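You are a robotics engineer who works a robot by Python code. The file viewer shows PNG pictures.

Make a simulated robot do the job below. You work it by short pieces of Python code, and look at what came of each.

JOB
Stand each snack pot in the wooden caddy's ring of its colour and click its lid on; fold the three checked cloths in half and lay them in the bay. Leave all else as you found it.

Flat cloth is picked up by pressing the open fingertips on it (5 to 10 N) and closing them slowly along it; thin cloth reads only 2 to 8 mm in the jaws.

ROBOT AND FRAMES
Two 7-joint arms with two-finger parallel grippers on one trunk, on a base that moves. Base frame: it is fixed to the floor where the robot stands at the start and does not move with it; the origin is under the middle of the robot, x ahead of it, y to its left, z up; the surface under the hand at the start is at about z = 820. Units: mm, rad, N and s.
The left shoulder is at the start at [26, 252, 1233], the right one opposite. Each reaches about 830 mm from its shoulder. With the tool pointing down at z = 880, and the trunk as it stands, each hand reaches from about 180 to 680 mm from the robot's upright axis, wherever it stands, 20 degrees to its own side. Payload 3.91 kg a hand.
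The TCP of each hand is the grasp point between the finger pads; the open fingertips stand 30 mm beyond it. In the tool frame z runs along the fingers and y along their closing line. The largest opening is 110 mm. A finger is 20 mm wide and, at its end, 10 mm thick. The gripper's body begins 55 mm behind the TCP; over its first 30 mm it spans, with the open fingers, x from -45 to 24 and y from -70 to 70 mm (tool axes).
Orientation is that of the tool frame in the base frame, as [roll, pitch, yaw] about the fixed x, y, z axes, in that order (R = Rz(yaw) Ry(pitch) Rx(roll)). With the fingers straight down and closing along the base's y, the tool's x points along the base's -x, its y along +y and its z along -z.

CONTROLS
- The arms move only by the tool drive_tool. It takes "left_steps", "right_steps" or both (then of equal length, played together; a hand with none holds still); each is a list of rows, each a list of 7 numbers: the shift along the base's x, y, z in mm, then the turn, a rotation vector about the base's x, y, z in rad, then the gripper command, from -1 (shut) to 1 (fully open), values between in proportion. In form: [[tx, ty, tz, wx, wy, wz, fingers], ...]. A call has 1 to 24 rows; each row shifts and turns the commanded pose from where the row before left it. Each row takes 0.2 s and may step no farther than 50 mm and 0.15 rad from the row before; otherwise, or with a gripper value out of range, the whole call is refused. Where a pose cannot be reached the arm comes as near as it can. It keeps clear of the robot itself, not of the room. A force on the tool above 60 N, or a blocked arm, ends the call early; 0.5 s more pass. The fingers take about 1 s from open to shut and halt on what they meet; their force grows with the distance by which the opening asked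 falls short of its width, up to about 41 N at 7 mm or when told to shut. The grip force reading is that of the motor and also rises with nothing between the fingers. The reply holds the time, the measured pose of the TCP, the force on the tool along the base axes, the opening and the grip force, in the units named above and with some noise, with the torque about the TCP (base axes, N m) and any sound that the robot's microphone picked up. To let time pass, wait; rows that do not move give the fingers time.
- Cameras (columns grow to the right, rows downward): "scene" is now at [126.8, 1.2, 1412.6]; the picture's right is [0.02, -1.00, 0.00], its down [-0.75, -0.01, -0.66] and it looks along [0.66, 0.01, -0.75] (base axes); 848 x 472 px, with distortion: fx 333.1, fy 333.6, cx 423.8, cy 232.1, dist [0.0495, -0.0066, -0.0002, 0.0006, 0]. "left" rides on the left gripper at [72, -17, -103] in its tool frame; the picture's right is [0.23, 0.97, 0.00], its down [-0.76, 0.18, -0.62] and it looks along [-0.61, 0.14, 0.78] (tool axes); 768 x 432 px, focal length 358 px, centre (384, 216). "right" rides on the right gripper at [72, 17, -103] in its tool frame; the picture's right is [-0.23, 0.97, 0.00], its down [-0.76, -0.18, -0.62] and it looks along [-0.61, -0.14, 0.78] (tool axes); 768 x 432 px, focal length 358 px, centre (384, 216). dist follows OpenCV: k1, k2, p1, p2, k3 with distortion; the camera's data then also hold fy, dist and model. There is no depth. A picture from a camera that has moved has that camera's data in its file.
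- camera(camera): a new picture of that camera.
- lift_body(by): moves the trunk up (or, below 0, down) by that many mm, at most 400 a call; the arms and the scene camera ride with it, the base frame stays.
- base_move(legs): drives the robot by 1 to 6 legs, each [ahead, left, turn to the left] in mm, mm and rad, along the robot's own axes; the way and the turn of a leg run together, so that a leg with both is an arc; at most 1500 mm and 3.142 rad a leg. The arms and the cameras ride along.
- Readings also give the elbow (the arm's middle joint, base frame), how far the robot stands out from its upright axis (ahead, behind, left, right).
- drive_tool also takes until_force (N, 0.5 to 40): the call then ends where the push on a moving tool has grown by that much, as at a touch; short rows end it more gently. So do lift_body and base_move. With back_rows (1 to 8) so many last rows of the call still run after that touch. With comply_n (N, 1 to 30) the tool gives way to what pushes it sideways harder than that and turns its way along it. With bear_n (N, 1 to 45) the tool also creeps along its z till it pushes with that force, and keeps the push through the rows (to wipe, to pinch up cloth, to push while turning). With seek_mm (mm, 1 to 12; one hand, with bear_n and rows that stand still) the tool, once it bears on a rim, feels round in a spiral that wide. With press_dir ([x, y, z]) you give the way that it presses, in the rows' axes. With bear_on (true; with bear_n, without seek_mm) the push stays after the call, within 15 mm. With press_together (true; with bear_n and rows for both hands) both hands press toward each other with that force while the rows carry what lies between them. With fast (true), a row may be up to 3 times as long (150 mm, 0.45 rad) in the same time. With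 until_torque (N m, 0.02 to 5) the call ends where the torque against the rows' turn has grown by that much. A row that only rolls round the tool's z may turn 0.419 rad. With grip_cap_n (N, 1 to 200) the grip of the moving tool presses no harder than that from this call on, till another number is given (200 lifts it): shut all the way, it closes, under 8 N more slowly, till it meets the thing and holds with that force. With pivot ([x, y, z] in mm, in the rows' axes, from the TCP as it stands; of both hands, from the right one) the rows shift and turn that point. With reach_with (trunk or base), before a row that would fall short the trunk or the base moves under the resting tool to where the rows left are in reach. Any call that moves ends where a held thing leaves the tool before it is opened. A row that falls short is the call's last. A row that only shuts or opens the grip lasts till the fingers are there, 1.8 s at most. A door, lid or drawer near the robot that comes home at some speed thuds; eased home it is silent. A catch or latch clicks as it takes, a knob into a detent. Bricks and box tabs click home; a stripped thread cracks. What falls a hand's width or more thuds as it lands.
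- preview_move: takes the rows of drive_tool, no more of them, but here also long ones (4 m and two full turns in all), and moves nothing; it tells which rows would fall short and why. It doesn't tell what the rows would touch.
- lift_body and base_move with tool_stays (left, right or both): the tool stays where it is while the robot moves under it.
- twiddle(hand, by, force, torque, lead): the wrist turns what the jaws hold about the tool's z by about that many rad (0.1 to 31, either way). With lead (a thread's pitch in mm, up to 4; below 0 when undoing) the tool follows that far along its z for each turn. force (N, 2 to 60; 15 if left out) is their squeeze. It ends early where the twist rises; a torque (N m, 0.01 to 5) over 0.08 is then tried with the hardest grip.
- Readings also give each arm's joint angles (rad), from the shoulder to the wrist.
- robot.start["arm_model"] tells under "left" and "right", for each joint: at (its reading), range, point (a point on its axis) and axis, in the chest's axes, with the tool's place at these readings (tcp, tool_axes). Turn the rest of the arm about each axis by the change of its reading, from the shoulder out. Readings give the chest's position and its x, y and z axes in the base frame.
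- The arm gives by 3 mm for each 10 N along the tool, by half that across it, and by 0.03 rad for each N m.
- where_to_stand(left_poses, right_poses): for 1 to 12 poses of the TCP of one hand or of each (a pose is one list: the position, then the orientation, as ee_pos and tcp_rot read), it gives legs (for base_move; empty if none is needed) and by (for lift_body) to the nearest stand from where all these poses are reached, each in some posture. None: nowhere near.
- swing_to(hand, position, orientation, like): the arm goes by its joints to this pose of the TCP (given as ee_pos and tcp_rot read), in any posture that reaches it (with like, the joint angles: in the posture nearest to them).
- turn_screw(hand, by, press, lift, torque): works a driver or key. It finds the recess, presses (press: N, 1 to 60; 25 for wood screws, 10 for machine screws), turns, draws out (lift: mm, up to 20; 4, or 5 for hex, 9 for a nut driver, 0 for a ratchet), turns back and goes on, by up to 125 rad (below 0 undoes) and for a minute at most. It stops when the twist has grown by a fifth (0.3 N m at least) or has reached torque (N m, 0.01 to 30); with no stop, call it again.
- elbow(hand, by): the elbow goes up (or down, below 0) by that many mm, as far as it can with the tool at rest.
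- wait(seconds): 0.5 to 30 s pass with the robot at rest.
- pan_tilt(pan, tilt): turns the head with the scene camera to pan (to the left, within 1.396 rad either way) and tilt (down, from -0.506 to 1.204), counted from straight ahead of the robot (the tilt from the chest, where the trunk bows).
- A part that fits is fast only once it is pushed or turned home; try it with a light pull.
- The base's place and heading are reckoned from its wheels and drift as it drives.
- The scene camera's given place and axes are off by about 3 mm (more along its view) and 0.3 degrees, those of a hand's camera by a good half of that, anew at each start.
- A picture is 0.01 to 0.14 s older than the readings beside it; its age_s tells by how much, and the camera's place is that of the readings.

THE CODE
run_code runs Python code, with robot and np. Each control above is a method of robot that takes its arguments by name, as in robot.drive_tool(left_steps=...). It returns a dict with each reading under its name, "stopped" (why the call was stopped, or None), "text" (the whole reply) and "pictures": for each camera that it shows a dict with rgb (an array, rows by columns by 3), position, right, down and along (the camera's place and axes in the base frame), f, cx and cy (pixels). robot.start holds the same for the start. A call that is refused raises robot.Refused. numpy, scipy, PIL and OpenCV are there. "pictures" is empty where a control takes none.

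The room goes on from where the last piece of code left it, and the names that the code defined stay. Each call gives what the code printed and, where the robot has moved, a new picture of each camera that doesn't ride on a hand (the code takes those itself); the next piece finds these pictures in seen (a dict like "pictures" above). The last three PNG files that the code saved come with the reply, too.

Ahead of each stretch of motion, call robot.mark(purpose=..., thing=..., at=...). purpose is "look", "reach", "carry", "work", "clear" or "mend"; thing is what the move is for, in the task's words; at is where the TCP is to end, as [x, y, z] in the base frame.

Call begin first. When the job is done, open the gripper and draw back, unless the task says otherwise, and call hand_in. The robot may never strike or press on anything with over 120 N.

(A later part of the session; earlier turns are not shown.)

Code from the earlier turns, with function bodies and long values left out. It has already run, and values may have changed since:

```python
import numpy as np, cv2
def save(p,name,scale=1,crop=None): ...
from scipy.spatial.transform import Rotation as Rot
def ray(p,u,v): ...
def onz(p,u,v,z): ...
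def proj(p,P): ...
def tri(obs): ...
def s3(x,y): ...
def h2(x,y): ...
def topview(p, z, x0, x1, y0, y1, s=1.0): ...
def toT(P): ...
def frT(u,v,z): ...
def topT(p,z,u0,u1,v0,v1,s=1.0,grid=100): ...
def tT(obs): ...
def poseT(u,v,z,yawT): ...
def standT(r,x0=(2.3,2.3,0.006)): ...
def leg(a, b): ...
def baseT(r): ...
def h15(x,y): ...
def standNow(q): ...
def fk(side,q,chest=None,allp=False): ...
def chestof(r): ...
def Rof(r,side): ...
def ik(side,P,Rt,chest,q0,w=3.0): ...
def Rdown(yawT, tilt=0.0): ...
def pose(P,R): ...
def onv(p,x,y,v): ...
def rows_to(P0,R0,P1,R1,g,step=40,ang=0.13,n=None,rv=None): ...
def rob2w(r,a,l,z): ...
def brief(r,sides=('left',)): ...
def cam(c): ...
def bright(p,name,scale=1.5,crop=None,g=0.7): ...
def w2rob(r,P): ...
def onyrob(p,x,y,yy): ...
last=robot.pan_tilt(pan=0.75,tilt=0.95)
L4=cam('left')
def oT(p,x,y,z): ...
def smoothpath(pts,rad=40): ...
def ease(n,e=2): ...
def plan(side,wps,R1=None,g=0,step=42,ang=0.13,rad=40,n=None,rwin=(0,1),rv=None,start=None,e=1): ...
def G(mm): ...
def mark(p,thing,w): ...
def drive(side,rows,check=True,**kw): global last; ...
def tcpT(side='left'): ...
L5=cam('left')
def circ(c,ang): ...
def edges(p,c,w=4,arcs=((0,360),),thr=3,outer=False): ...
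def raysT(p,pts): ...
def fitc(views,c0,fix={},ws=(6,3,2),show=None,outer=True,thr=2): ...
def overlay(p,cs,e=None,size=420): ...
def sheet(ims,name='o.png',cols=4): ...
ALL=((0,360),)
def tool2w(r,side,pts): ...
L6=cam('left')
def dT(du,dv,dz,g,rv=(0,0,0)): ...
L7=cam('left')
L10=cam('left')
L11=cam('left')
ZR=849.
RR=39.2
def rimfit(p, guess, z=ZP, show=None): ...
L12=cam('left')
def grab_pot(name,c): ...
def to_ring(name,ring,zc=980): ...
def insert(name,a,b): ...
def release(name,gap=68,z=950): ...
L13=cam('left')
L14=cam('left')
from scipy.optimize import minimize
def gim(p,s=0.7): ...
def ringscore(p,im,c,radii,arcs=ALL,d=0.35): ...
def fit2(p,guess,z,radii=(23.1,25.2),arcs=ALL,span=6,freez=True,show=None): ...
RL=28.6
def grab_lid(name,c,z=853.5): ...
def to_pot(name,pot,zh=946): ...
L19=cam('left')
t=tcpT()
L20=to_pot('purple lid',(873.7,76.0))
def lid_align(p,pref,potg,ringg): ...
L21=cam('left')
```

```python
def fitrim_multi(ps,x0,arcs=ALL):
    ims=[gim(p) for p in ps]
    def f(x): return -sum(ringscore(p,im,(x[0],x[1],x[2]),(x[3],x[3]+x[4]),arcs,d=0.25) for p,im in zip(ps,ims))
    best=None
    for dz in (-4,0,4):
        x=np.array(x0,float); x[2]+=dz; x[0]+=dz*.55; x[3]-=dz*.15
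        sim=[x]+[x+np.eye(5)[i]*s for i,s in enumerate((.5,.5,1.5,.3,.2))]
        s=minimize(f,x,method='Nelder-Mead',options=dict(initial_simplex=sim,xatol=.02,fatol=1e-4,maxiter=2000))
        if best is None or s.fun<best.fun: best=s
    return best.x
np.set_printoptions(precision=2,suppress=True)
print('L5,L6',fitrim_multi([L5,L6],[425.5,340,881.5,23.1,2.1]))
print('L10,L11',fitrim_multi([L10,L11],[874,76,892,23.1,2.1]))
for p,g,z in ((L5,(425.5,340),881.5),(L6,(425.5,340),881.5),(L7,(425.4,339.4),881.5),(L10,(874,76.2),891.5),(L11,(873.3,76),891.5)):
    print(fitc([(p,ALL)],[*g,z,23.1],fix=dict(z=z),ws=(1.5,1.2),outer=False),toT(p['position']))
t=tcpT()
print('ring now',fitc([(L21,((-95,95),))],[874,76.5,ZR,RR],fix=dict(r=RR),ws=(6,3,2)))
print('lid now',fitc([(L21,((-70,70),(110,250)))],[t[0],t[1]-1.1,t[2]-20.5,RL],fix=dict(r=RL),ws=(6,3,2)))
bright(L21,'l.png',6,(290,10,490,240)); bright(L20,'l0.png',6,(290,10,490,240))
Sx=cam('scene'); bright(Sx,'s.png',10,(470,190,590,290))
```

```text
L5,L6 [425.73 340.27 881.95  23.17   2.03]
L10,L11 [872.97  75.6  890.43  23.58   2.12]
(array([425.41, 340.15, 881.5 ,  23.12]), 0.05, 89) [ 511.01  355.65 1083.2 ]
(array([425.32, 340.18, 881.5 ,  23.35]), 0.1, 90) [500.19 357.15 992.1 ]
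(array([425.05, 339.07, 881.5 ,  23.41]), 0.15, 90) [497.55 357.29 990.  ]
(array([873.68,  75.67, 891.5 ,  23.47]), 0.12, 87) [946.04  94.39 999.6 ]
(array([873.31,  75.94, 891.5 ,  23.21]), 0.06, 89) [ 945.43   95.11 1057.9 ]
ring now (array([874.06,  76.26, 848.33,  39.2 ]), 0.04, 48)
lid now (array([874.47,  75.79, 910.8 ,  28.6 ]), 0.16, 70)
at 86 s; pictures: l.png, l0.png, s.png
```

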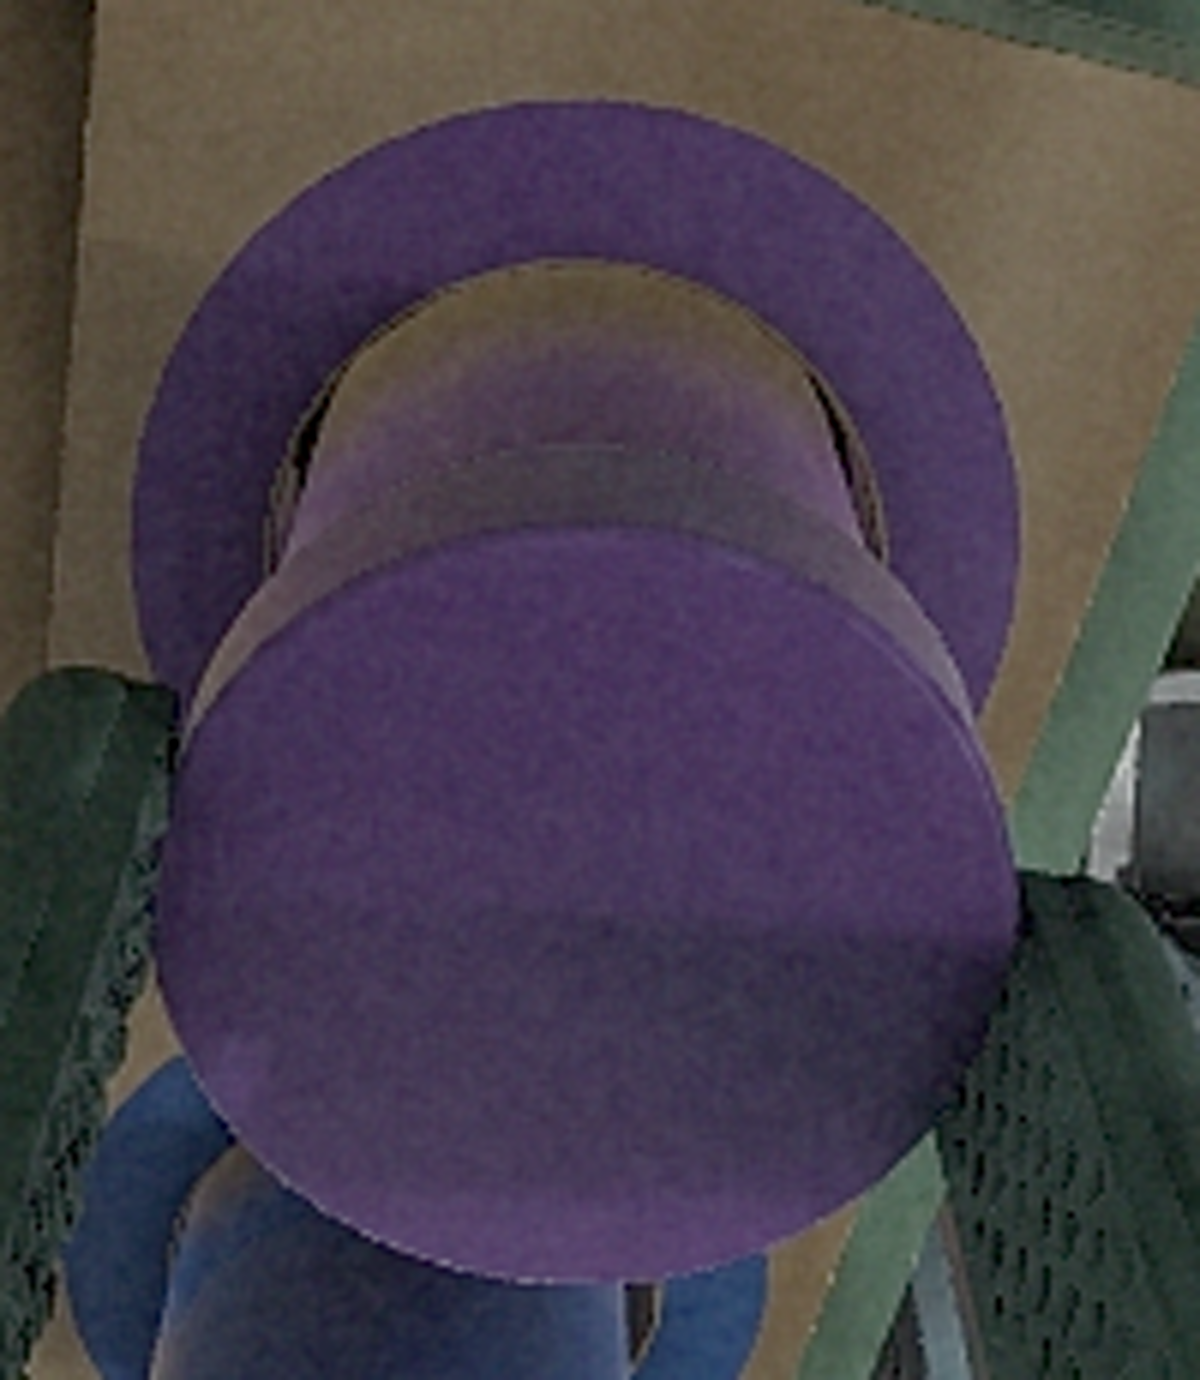

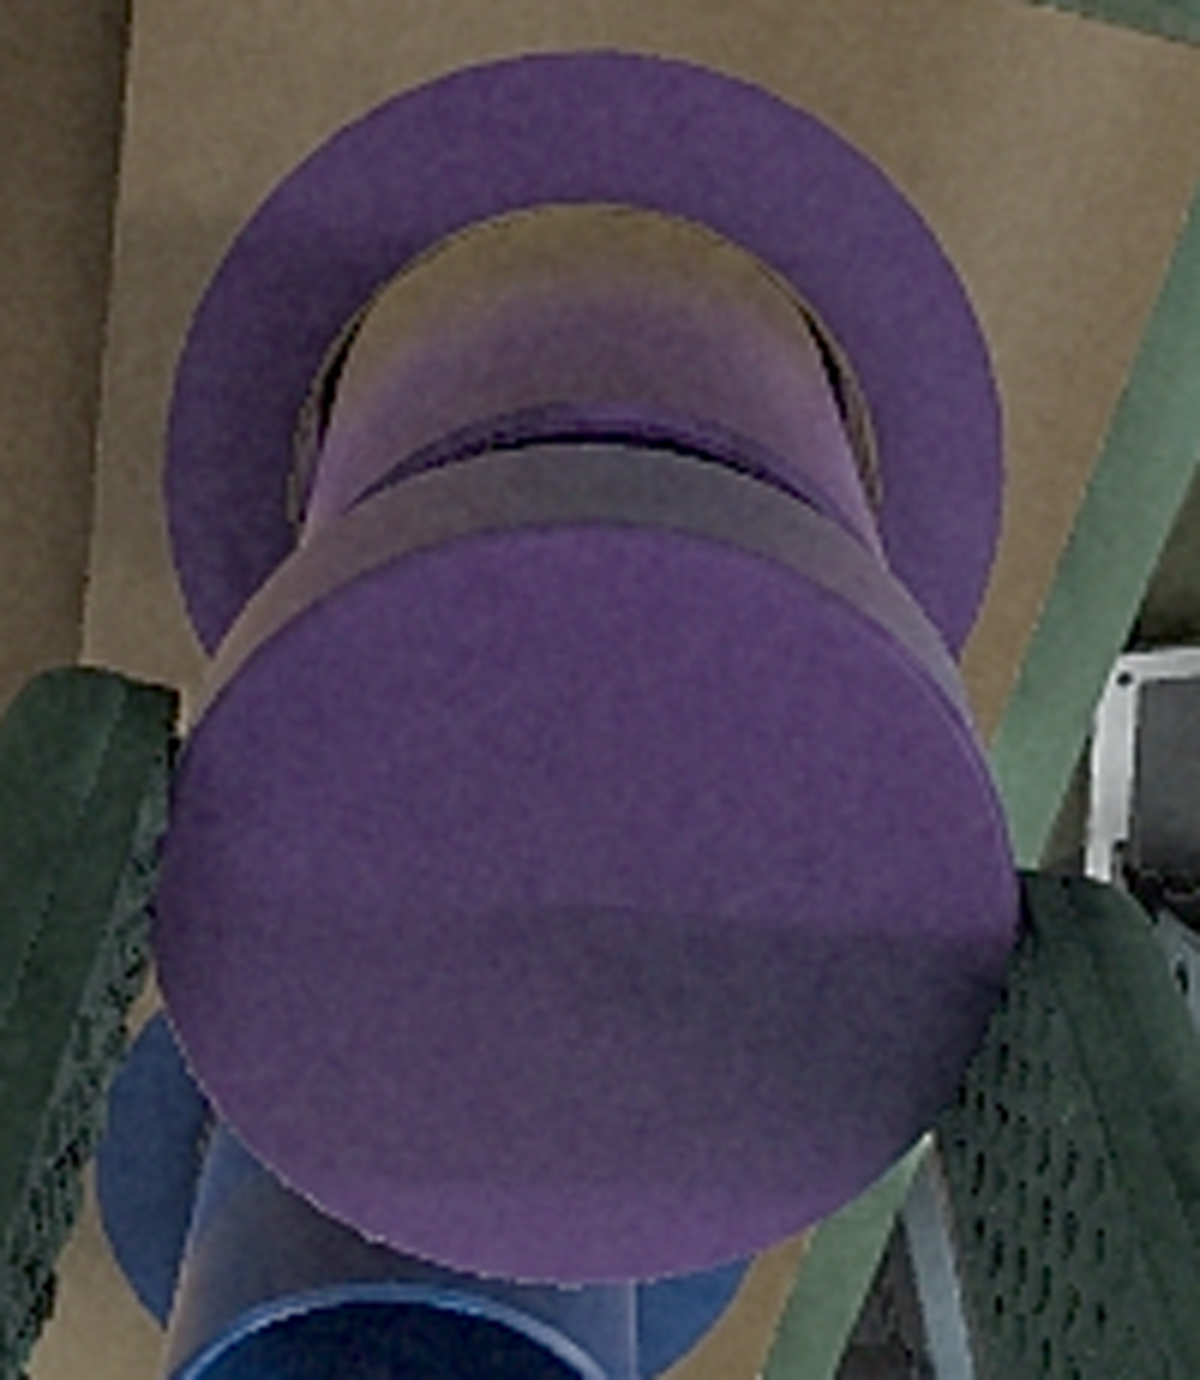

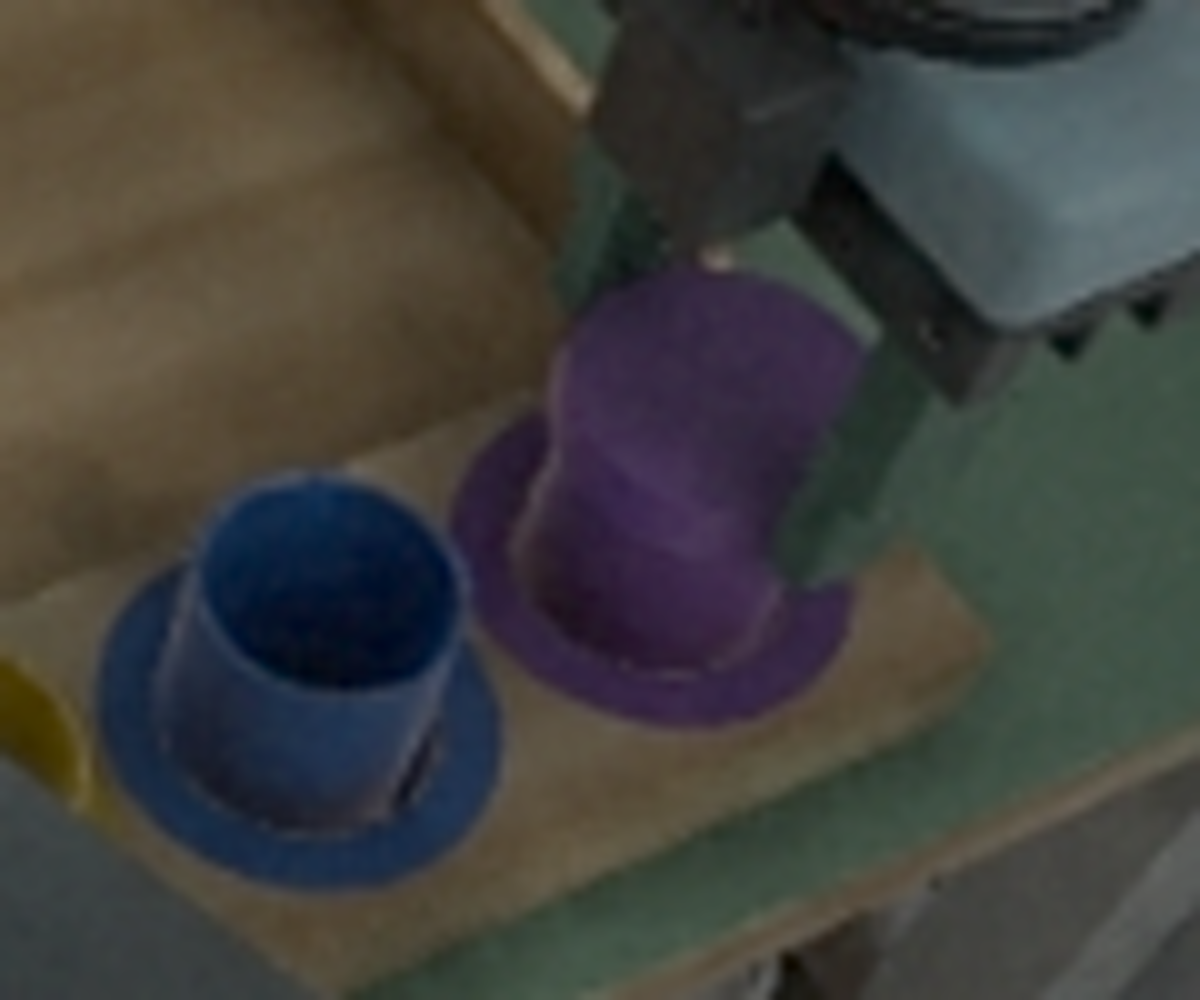

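```python
mark('work','purple lid',(874.8,76.7,920))
drive('left',[dT(.4,.3,-2,-1)]+[dT(0,0,-2.2,-1)]*11,check=False,until_force=35)
L22=cam('left'); bright(L22,'l.png',1.5)
t=tcpT()
print('lid now',fitc([(L22,((-70,70),(110,250)))],[t[0],t[1]-1.1,t[2]-20,RL],fix=dict(r=RL),ws=(6,3,2)))
```

```text
t 88.9 stopped: None
left T [876.84  76.53 917.2 ] yawT 180.0 zaxis [0.009, -0.001, -1.0] F [2.2, 0.7, 25.8] gap 56.8 grip 24.2 q [1.74, 0.463, -1.84, 1.471, -1.614, 1.257, 0.632] elbow [ 622.15  225.41 1201.1 ]
>> left joints allow a turn about the tool's z of: [3.491, -2.269]
>> heard: snap
lid now (array([877.1 ,  75.8 , 898.04,  28.6 ]), 0.24, 68)
at 89 s; pictures: scene, l.png
```

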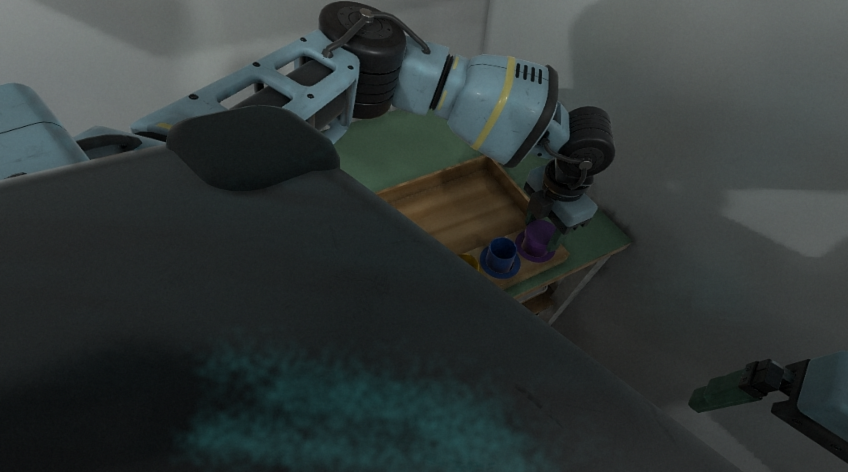

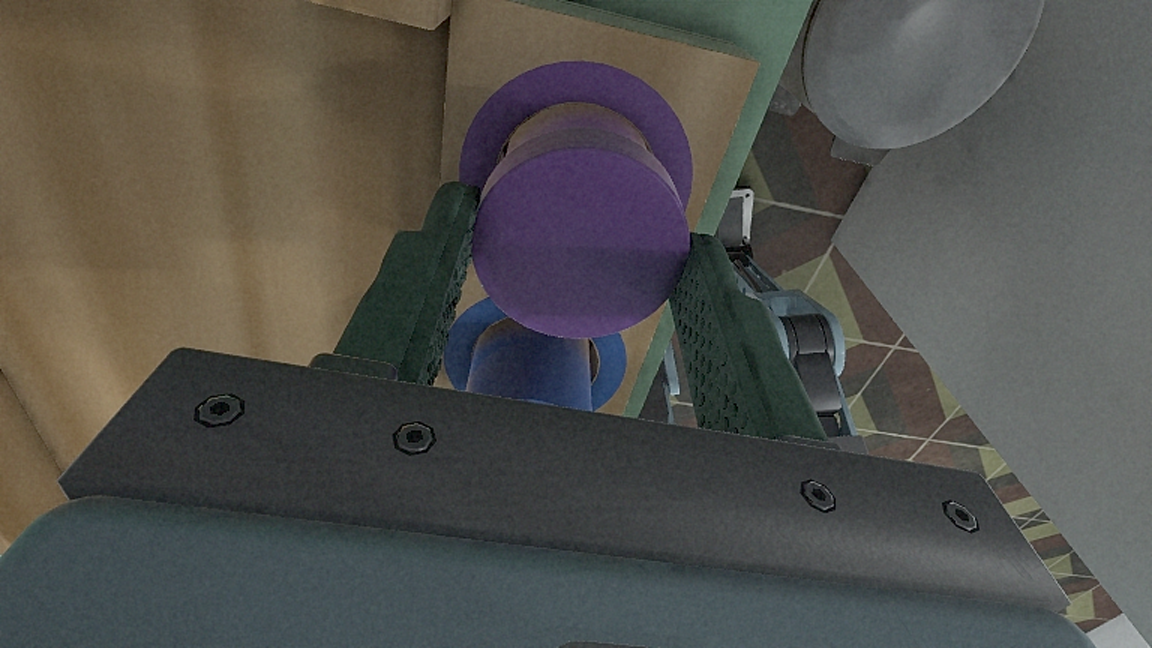

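```python
mark('work','purple lid',(875,76.7,931))
drive('left',[dT(0,0,9,-1)]*3,check=False)
L23=cam('left'); 
a=np.hstack([L21['rgb'][10:240,290:490],L23['rgb'][10:240,290:490]]); bright(dict(rgb=a),'l.png',4)
```

```text
t 90.0 stopped: None
left T [874.22  76.35 931.6 ] yawT 179.9 zaxis [0.0, 0.001, -1.0] F [-0.3, -0.3, -0.6] gap 56.8 grip 24.2 q [1.766, 0.476, -1.827, 1.501, -1.597, 1.288, 0.641] elbow [ 619.92  228.83 1208.1 ]
>> left joints allow a turn about the tool's z of: [3.491, -2.269]
at 90 s; pictures: scene, l.png
```

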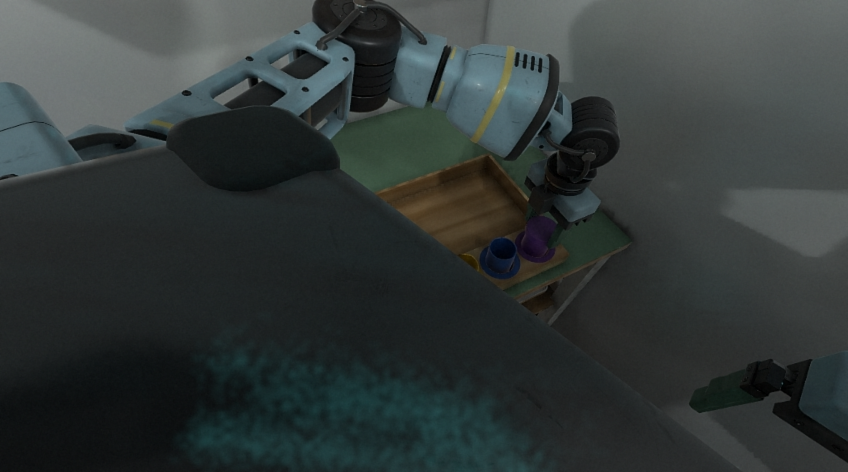

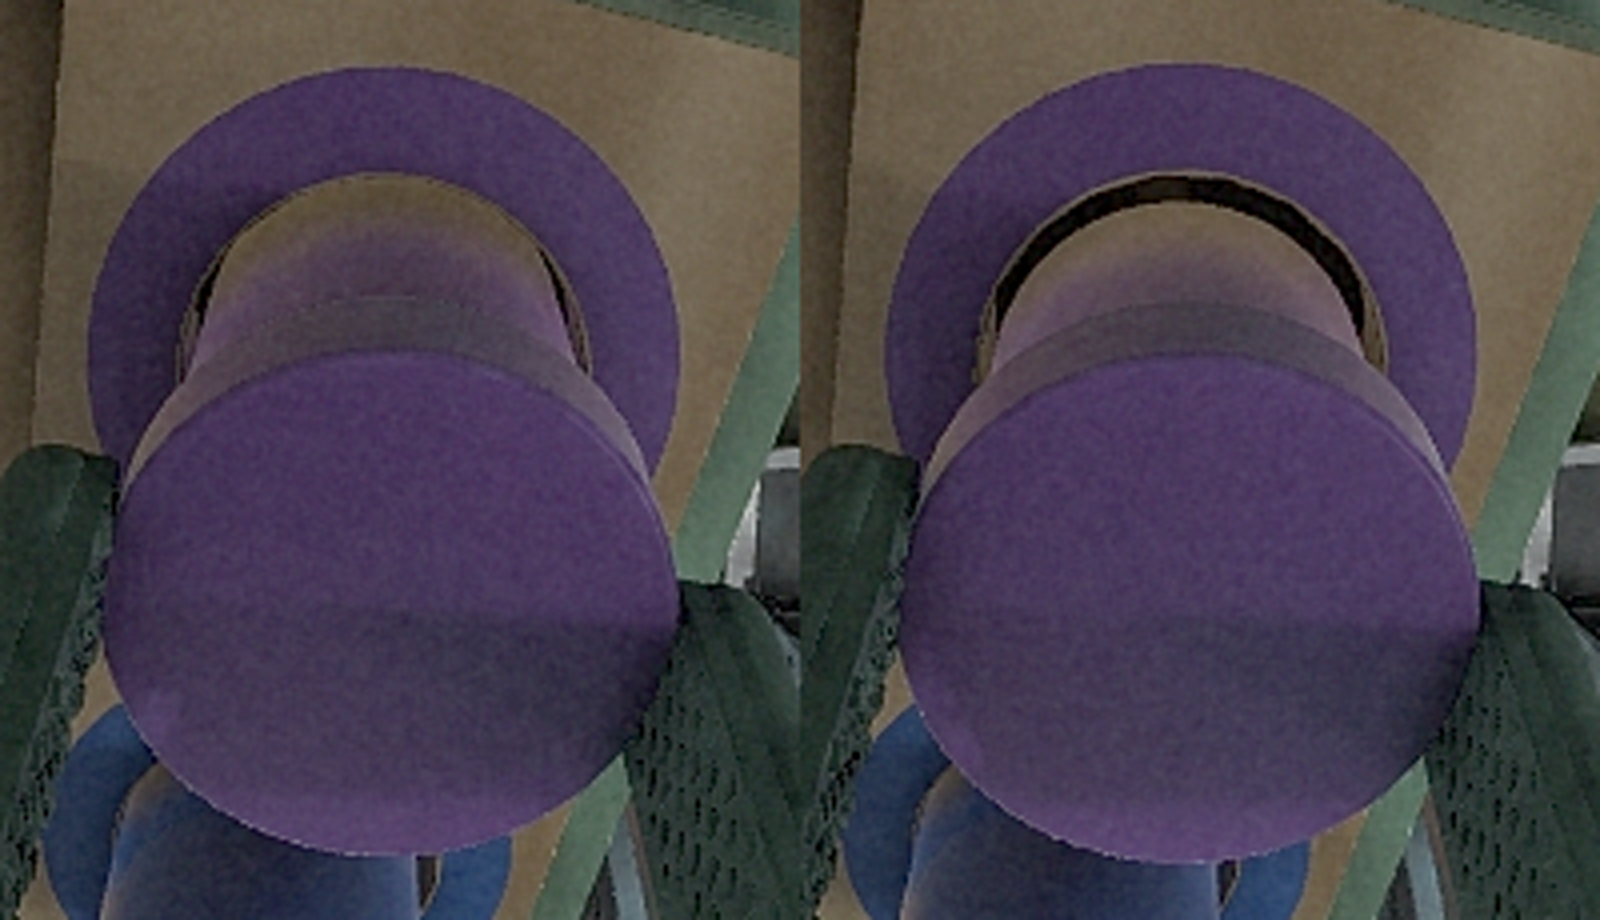

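```python
def setdown(name):
    t=tcpT(); mark('carry',name,(t[0],t[1],918))
    drive('left',[dT(0,0,-4,-1)]*6,check=False,until_force=4)
setdown('purple snack pot')
release('purple lid',gap=74,z=958)
L24=cam('left'); bright(L24,'l.png',1.5)
print('lid',fitc([(L24,ALL)],[874.5,76,898,RL],fix=dict(r=RL),ws=(6,3,2)))
sh=[]
for p,xy in ((L14,(68/1.2,232/1.2)),(L5,h2(85,195)),(L4,h2(265,409))):
    print('blue lid',fitc([(p,ALL)],[*oT(p,*xy,834.5),RL],fix=dict(z=834.5),ws=(6,3,2),show=sh))
for p,xy in ((L12,h15(88,10)),(L12,h15(183,335)),(L5,h2(5,318)),(L5,h2(130,565)),(L4,h2(0,75)),(L4,h2(215,470))): print('wall',oT(p,*xy,820))
sheet(sh)
```

```text
t 91.6 stopped: stopped in row 5 (left hand): the force on the tool changed by as much as was asked; the commanded pose now lies on the row's line, as far along as the tool got
left T [874.21  76.67 917.9 ] yawT 179.9 zaxis [-0.002, -0.002, -1.0] F [-0.5, -0.2, -0.5] gap 56.8 grip 24.1 q [1.742, 0.469, -1.834, 1.484, -1.613, 1.269, 0.635] elbow [ 621.65  227.47 1201.  ]
>> left joints allow a turn about the tool's z of: [3.491, -2.269]
>> stopped in row 5 (left hand): the force on the tool changed by as much as was asked; the commanded pose now lies on the row's line, as far along as the tool got
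t 93.4 stopped: None
left T [873.94  76.24 958.6 ] yawT 179.9 zaxis [0.0, 0.001, -1.0] F [-0.3, -0.4, -0.3] gap 76.8 grip 0.1 q [1.803, 0.49, -1.801, 1.529, -1.573, 1.333, 0.646] elbow [ 617.5   232.49 1220.8 ]
>> left joints allow a turn about the tool's z of: [3.491, -2.269]
lid (array([873.89,  76.59, 899.49,  28.6 ]), 0.18, 87)
blue lid (array([366.7 , 567.86, 834.5 ,  28.5 ]), 0.1, 86)
blue lid (array([367.94, 566.29, 834.5 ,  28.49]), 0.07, 74)
blue lid (array([363.86, 571.79, 834.5 ,  28.96]), 0.09, 87)
wall [310.02 629.6  820.  ]
wall [150.68 629.54 820.  ]
wall [296.95 630.19 820.  ]
wall [140.51 628.05 820.  ]
wall [548.23 640.38 820.  ]
wall [297.45 636.83 820.  ]
at 93 s; pictures: scene, l.png, o.png
```

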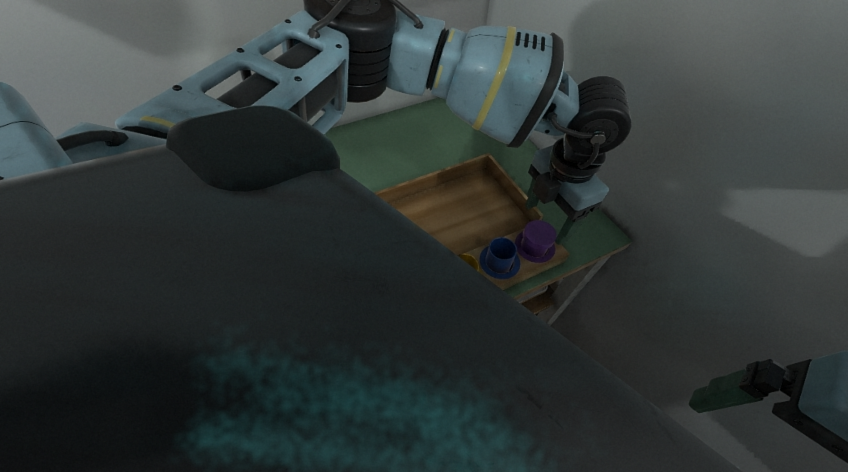

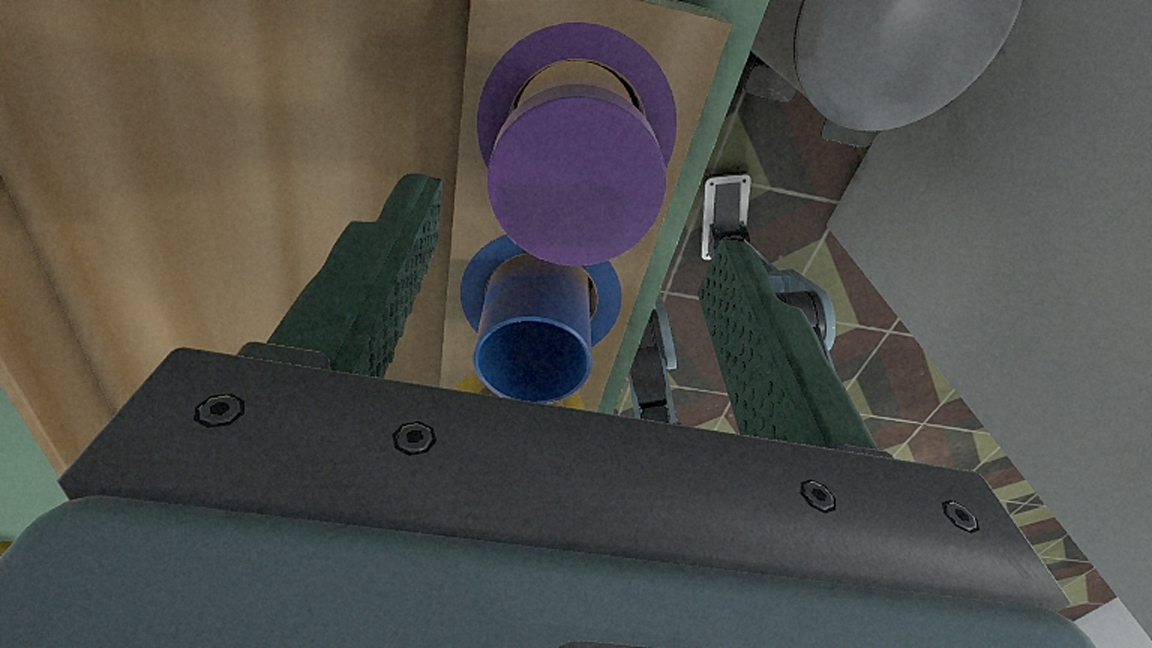

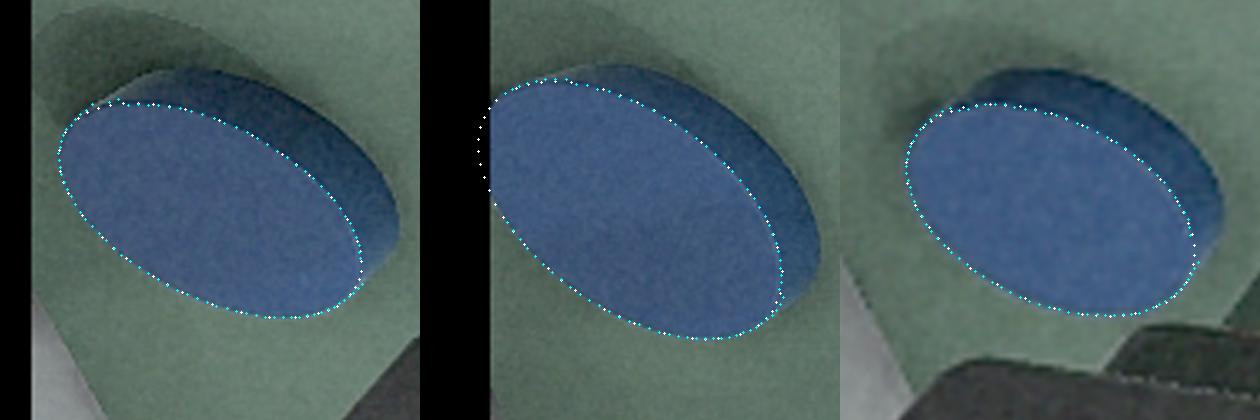

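```python
Rb=Rdown(90,12)
mark('reach','blue lid',(367,550,905))
rows=plan('left',[(780,150,975),(400,480,965),(367,550,905)],Rb,G(80),step=47,rad=70,rwin=(0.08,0.85),e=2)
drive('left',rows)
L25=cam('left'); bright(L25,'l.png',1.5)
sh=[]; bl=fitc([(L25,ALL)],[367,567,834.5,RL],fix=dict(r=RL),ws=(14,6,3,2),show=sh); print(bl)
print('bottom',fitc([(L25,((-150,-30),))],[*bl[0][:2],bl[0][2]-14.5,RL],fix=dict(u=bl[0][0],v=bl[0][1],r=RL),ws=(4,2),show=sh)); sheet(sh)
```

```text
t 97.5 stopped: None
left T [366.92 550.59 904.1 ] yawT 90.0 zaxis [0.002, 0.213, -0.977] F [-0.5, -0.2, 0.2] gap 79.8 grip 0.0 q [1.925, 1.826, -2.086, 1.361, -1.672, 1.002, -2.36] elbow [ 206.35  275.52 1210.2 ]
>> left joints allow a turn about the tool's z of: [0.524, -5.411]
(array([365.  , 571.37, 833.92,  28.6 ]), 0.13, 89)
bottom (array([365.  , 571.37, 819.65,  28.6 ]), 0.06, 30)
at 97 s; pictures: scene, l.png, o.png
```

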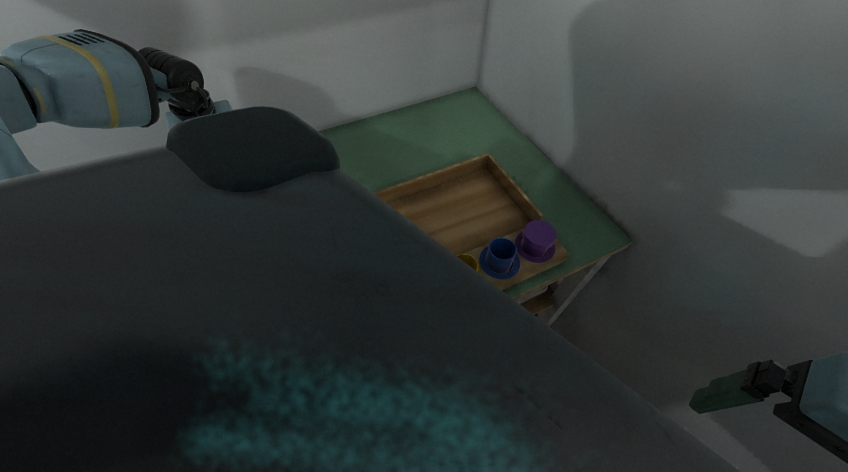

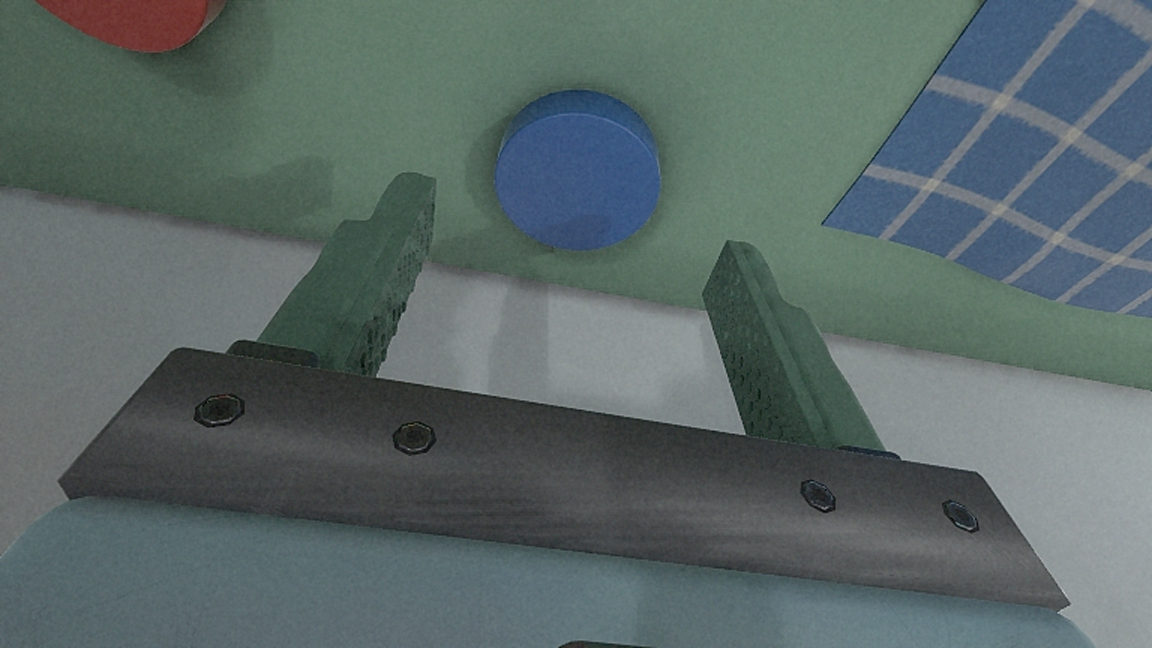

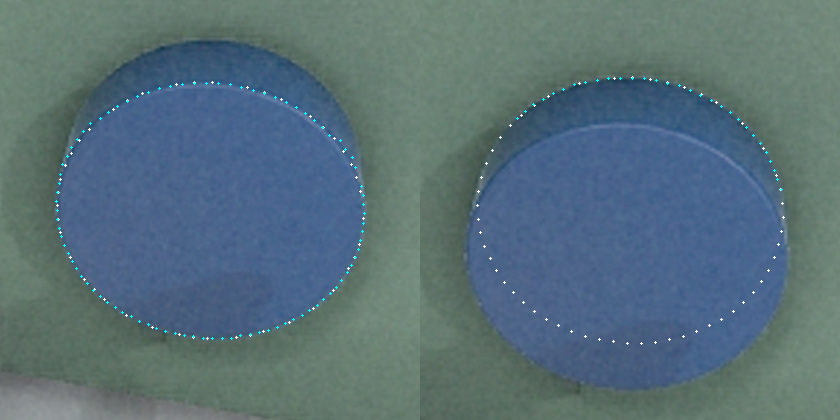

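```python
mark('reach','blue lid',(366.1,566.2,854))
rows=plan('left',[(366.1,564,875),(366.1,566.2,854)],Rb,G(72),step=16,rad=8)
drive('left',rows+[dT(0,0,0,G(68)),dT(0,0,0,-1)],grip_cap_n=28)
assert 53<last['left_finger_gap']<59
L26=cam('left'); t=tcpT(); Rg=Rof(last,'left')
lh=fitc([(L26,((-160,-20),(20,160)))],[365,571.4,834,RL],fix=dict(r=RL),ws=(5,3,2)); print('in hand',lh,t)
off=lh[0][:3]-t; off=np.array([-off[1],off[0],off[2]]); print(off)
pb=fit2(L13,(791,76),894.5,radii=(22.7,24.7)); print('blue pot',pb)
w=pb[0][:2]-off[:2]
Rp=Rot.from_rotvec([0,0,np.pi/2]).as_matrix()@Rg
mark('carry','blue lid',(*w,946))
drive('left',plan('left',[(372,540,950),(*w,968),(*w,946)],Rp,-1,step=47,rad=50,e=2,rwin=(0.22,0.92)))
L27=cam('left'); bright(L27,'l.png',2)
```

```text
t 99.8 stopped: None
left T [366.86 565.63 854.2 ] yawT 90.0 zaxis [-0.003, 0.207, -0.978] F [-0.5, -0.2, 0.3] gap 57.2 grip 27.5 q [1.778, 1.655, -2.236, 1.171, -1.419, 0.771, -2.443] elbow [ 251.46  299.82 1213.8 ]
>> left joints allow a turn about the tool's z of: [0.524, -5.411]
in hand (array([365.18, 573.02, 833.7 ,  28.6 ]), 0.11, 68) [366.86 565.63 854.2 ]
[ -7.4   -1.68 -20.5 ]
blue pot (array([792.12,  76.8 , 894.82]), array([791.97,  76.77, 894.5 ]))
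t 104.2 stopped: None
left T [799.41  78.01 946.4 ] yawT 180.2 zaxis [-0.206, -0.006, -0.978] F [-0.5, 0.1, 0.3] gap 57.2 grip 27.3 q [1.707, 0.59, -1.712, 1.679, -1.548, 1.532, 0.7] elbow [ 591.85  253.39 1193.9 ]
>> left joints allow a turn about the tool's z of: [3.665, -2.269]
at 104 s; pictures: scene, l.png
```

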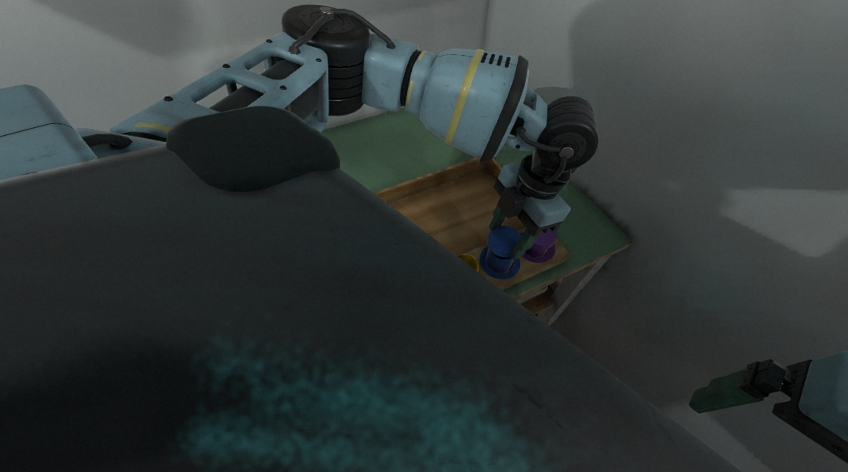

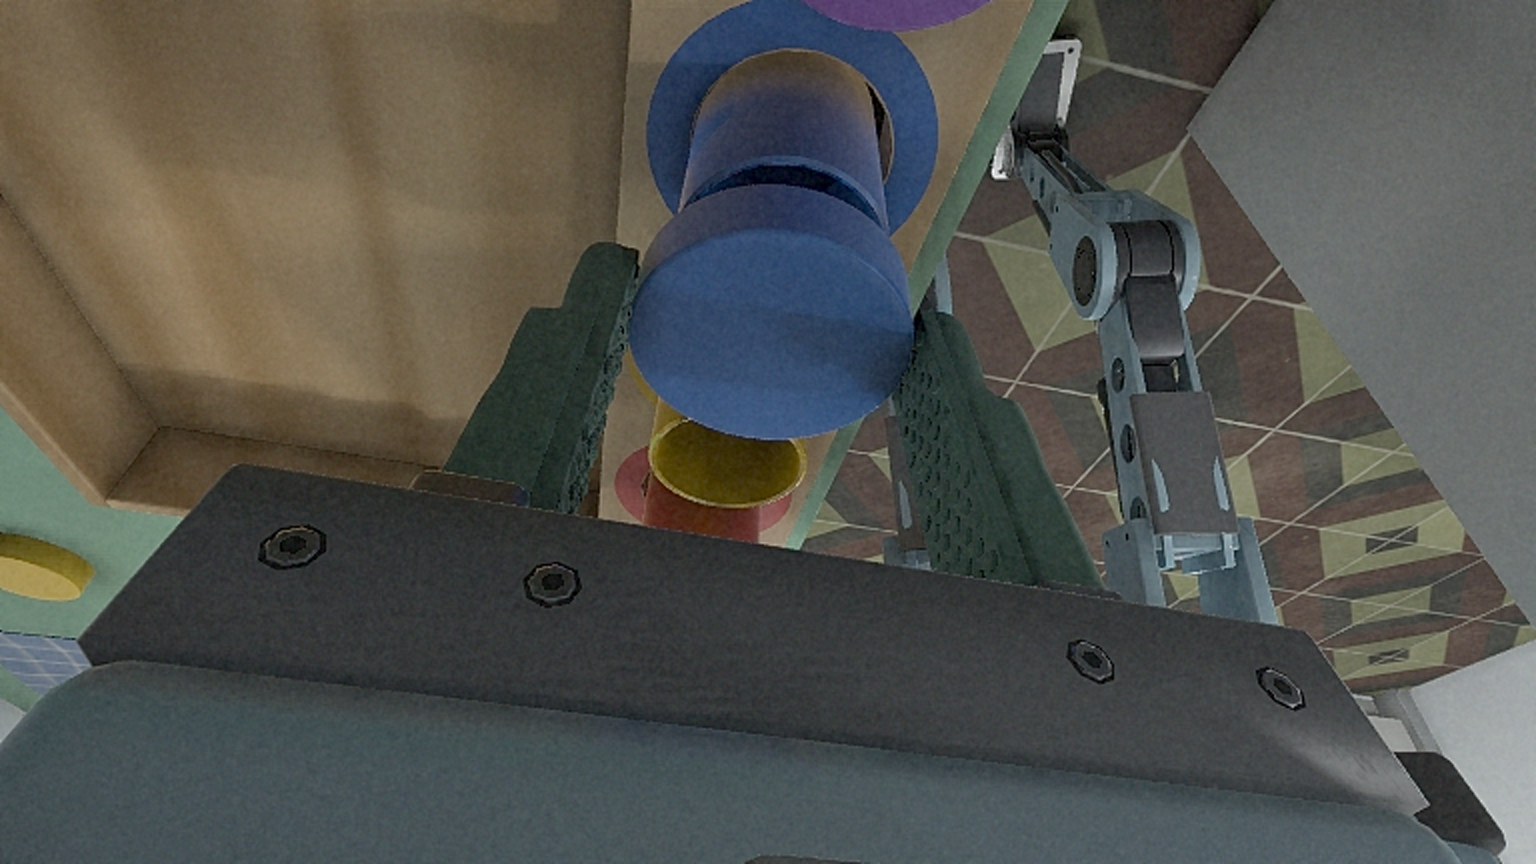

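```python
def lid_align(p,pref,potg,ringg,off,rarcs=((-95,95),)):
    sh=[]; t=tcpT()
    r0=fitc([(pref,((-110,-35),(35,110)))],[*ringg,ZR,RR],fix=dict(r=RR),ws=(6,3,2))[0]
    p0=fit2(pref,potg,894.5,radii=(22.7,24.7))[0]
    r1=fitc([(p,rarcs)],[*ringg,ZR,RR],fix=dict(r=RR),ws=(6,3,2),show=sh)[0]
    pot=p0+(r1[:3]-r0[:3])
    lid=fitc([(p,((-70,70),(110,250)))],[*(t+off),RL],fix=dict(r=RL),ws=(6,3,2),show=sh)
    direct=fit2(p,pot[:2],pot[2],radii=(22.7,24.7),arcs=((-35,35),),span=3,freez=False)[0]
    sh.append(overlay(p,[[*pot,24.7],[*pot,22.7],[lid[0][0],lid[0][1],lid[0][2]-14.5,RL]]))
    sheet(sh); print('ring',r0,r1,'pot',p0,pot,'direct',direct,'lid',lid,'tcp',t)
    return pot,lid[0]
pot,lid=lid_align(L27,L13,(792,76.8),(791.5,75),off,rarcs=((-120,-35),(20,120)))
```

```text
ring [791.88  75.41 847.8   39.2 ] [791.37  74.32 849.09  39.2 ] pot [792.12  76.8  894.83] [791.6   75.72 896.12] direct [792.52  75.57 896.12] lid (array([791.44,  76.9 , 926.31,  28.6 ]), 0.21, 69) tcp [799.41  78.01 946.4 ]
at 104 s; pictures: o.png
```

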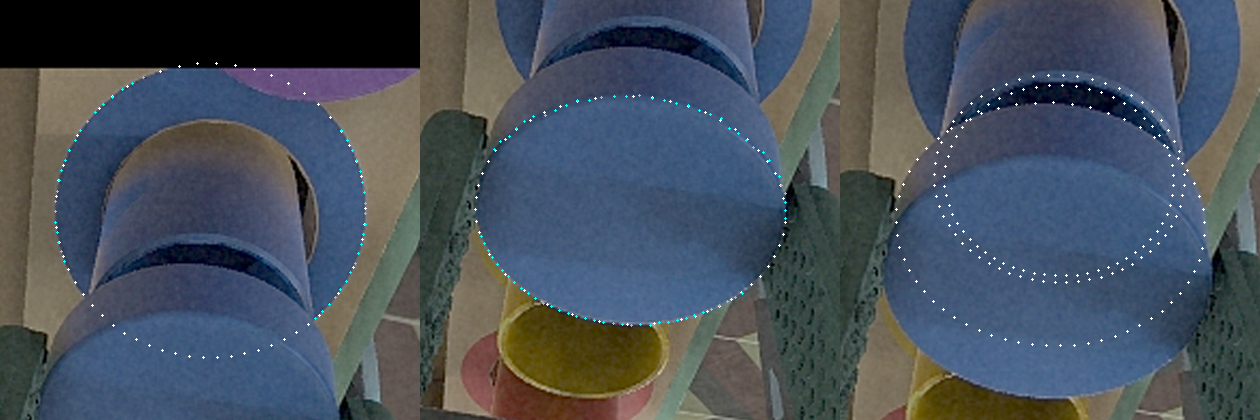

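```python
def press(name,d):
    t=tcpT(); mark('work',name,(t[0]+d[0],t[1]+d[1],917))
    h=t[2]-904.5-13.5
    drive('left',[dT(d[0],d[1],-4.5,-1)]+[dT(0,0,-4.5,-1)]*2+[dT(0,0,-h/11,-1)]*11,check=False,until_force=36)
    return 'snap' in last['text']
def pull(name,h=25):
    t=tcpT(); mark('work',name,(t[0],t[1],929))
    drive('left',[dT(0,0,h/3,-1)]*3,check=False)
    return cam('left')
ok=press('blue lid',(0.3,-1.2))
L28=cam('left')
if ok:
    L29=pull('blue lid')
    a=np.hstack([L28['rgb'][0:240,290:490],L29['rgb'][0:240,290:490]]); bright(dict(rgb=a),'l.png',4)
else: bright(L28,'l.png',2)
```

```text
t 107.2 stopped: None
left T [800.52  76.84 917.9 ] yawT 180.2 zaxis [-0.209, -0.001, -0.978] F [-2.8, 2.1, 30.3] gap 57.2 grip 27.2 q [1.656, 0.565, -1.731, 1.63, -1.588, 1.497, 0.682] elbow [ 595.44  247.07 1178.9 ]
>> left joints allow a turn about the tool's z of: [3.665, -2.269]
>> heard: snap
t 108.2 stopped: None
left T [799.63  77.45 929.9 ] yawT 180.1 zaxis [-0.205, -0.006, -0.979] F [-0.3, 0.0, -0.5] gap 57.2 grip 27.0 q [1.676, 0.583, -1.717, 1.663, -1.576, 1.511, 0.695] elbow [ 592.72  251.48 1185.  ]
>> left joints allow a turn about the tool's z of: [3.665, -2.269]
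at 108 s; pictures: scene, l.png
```

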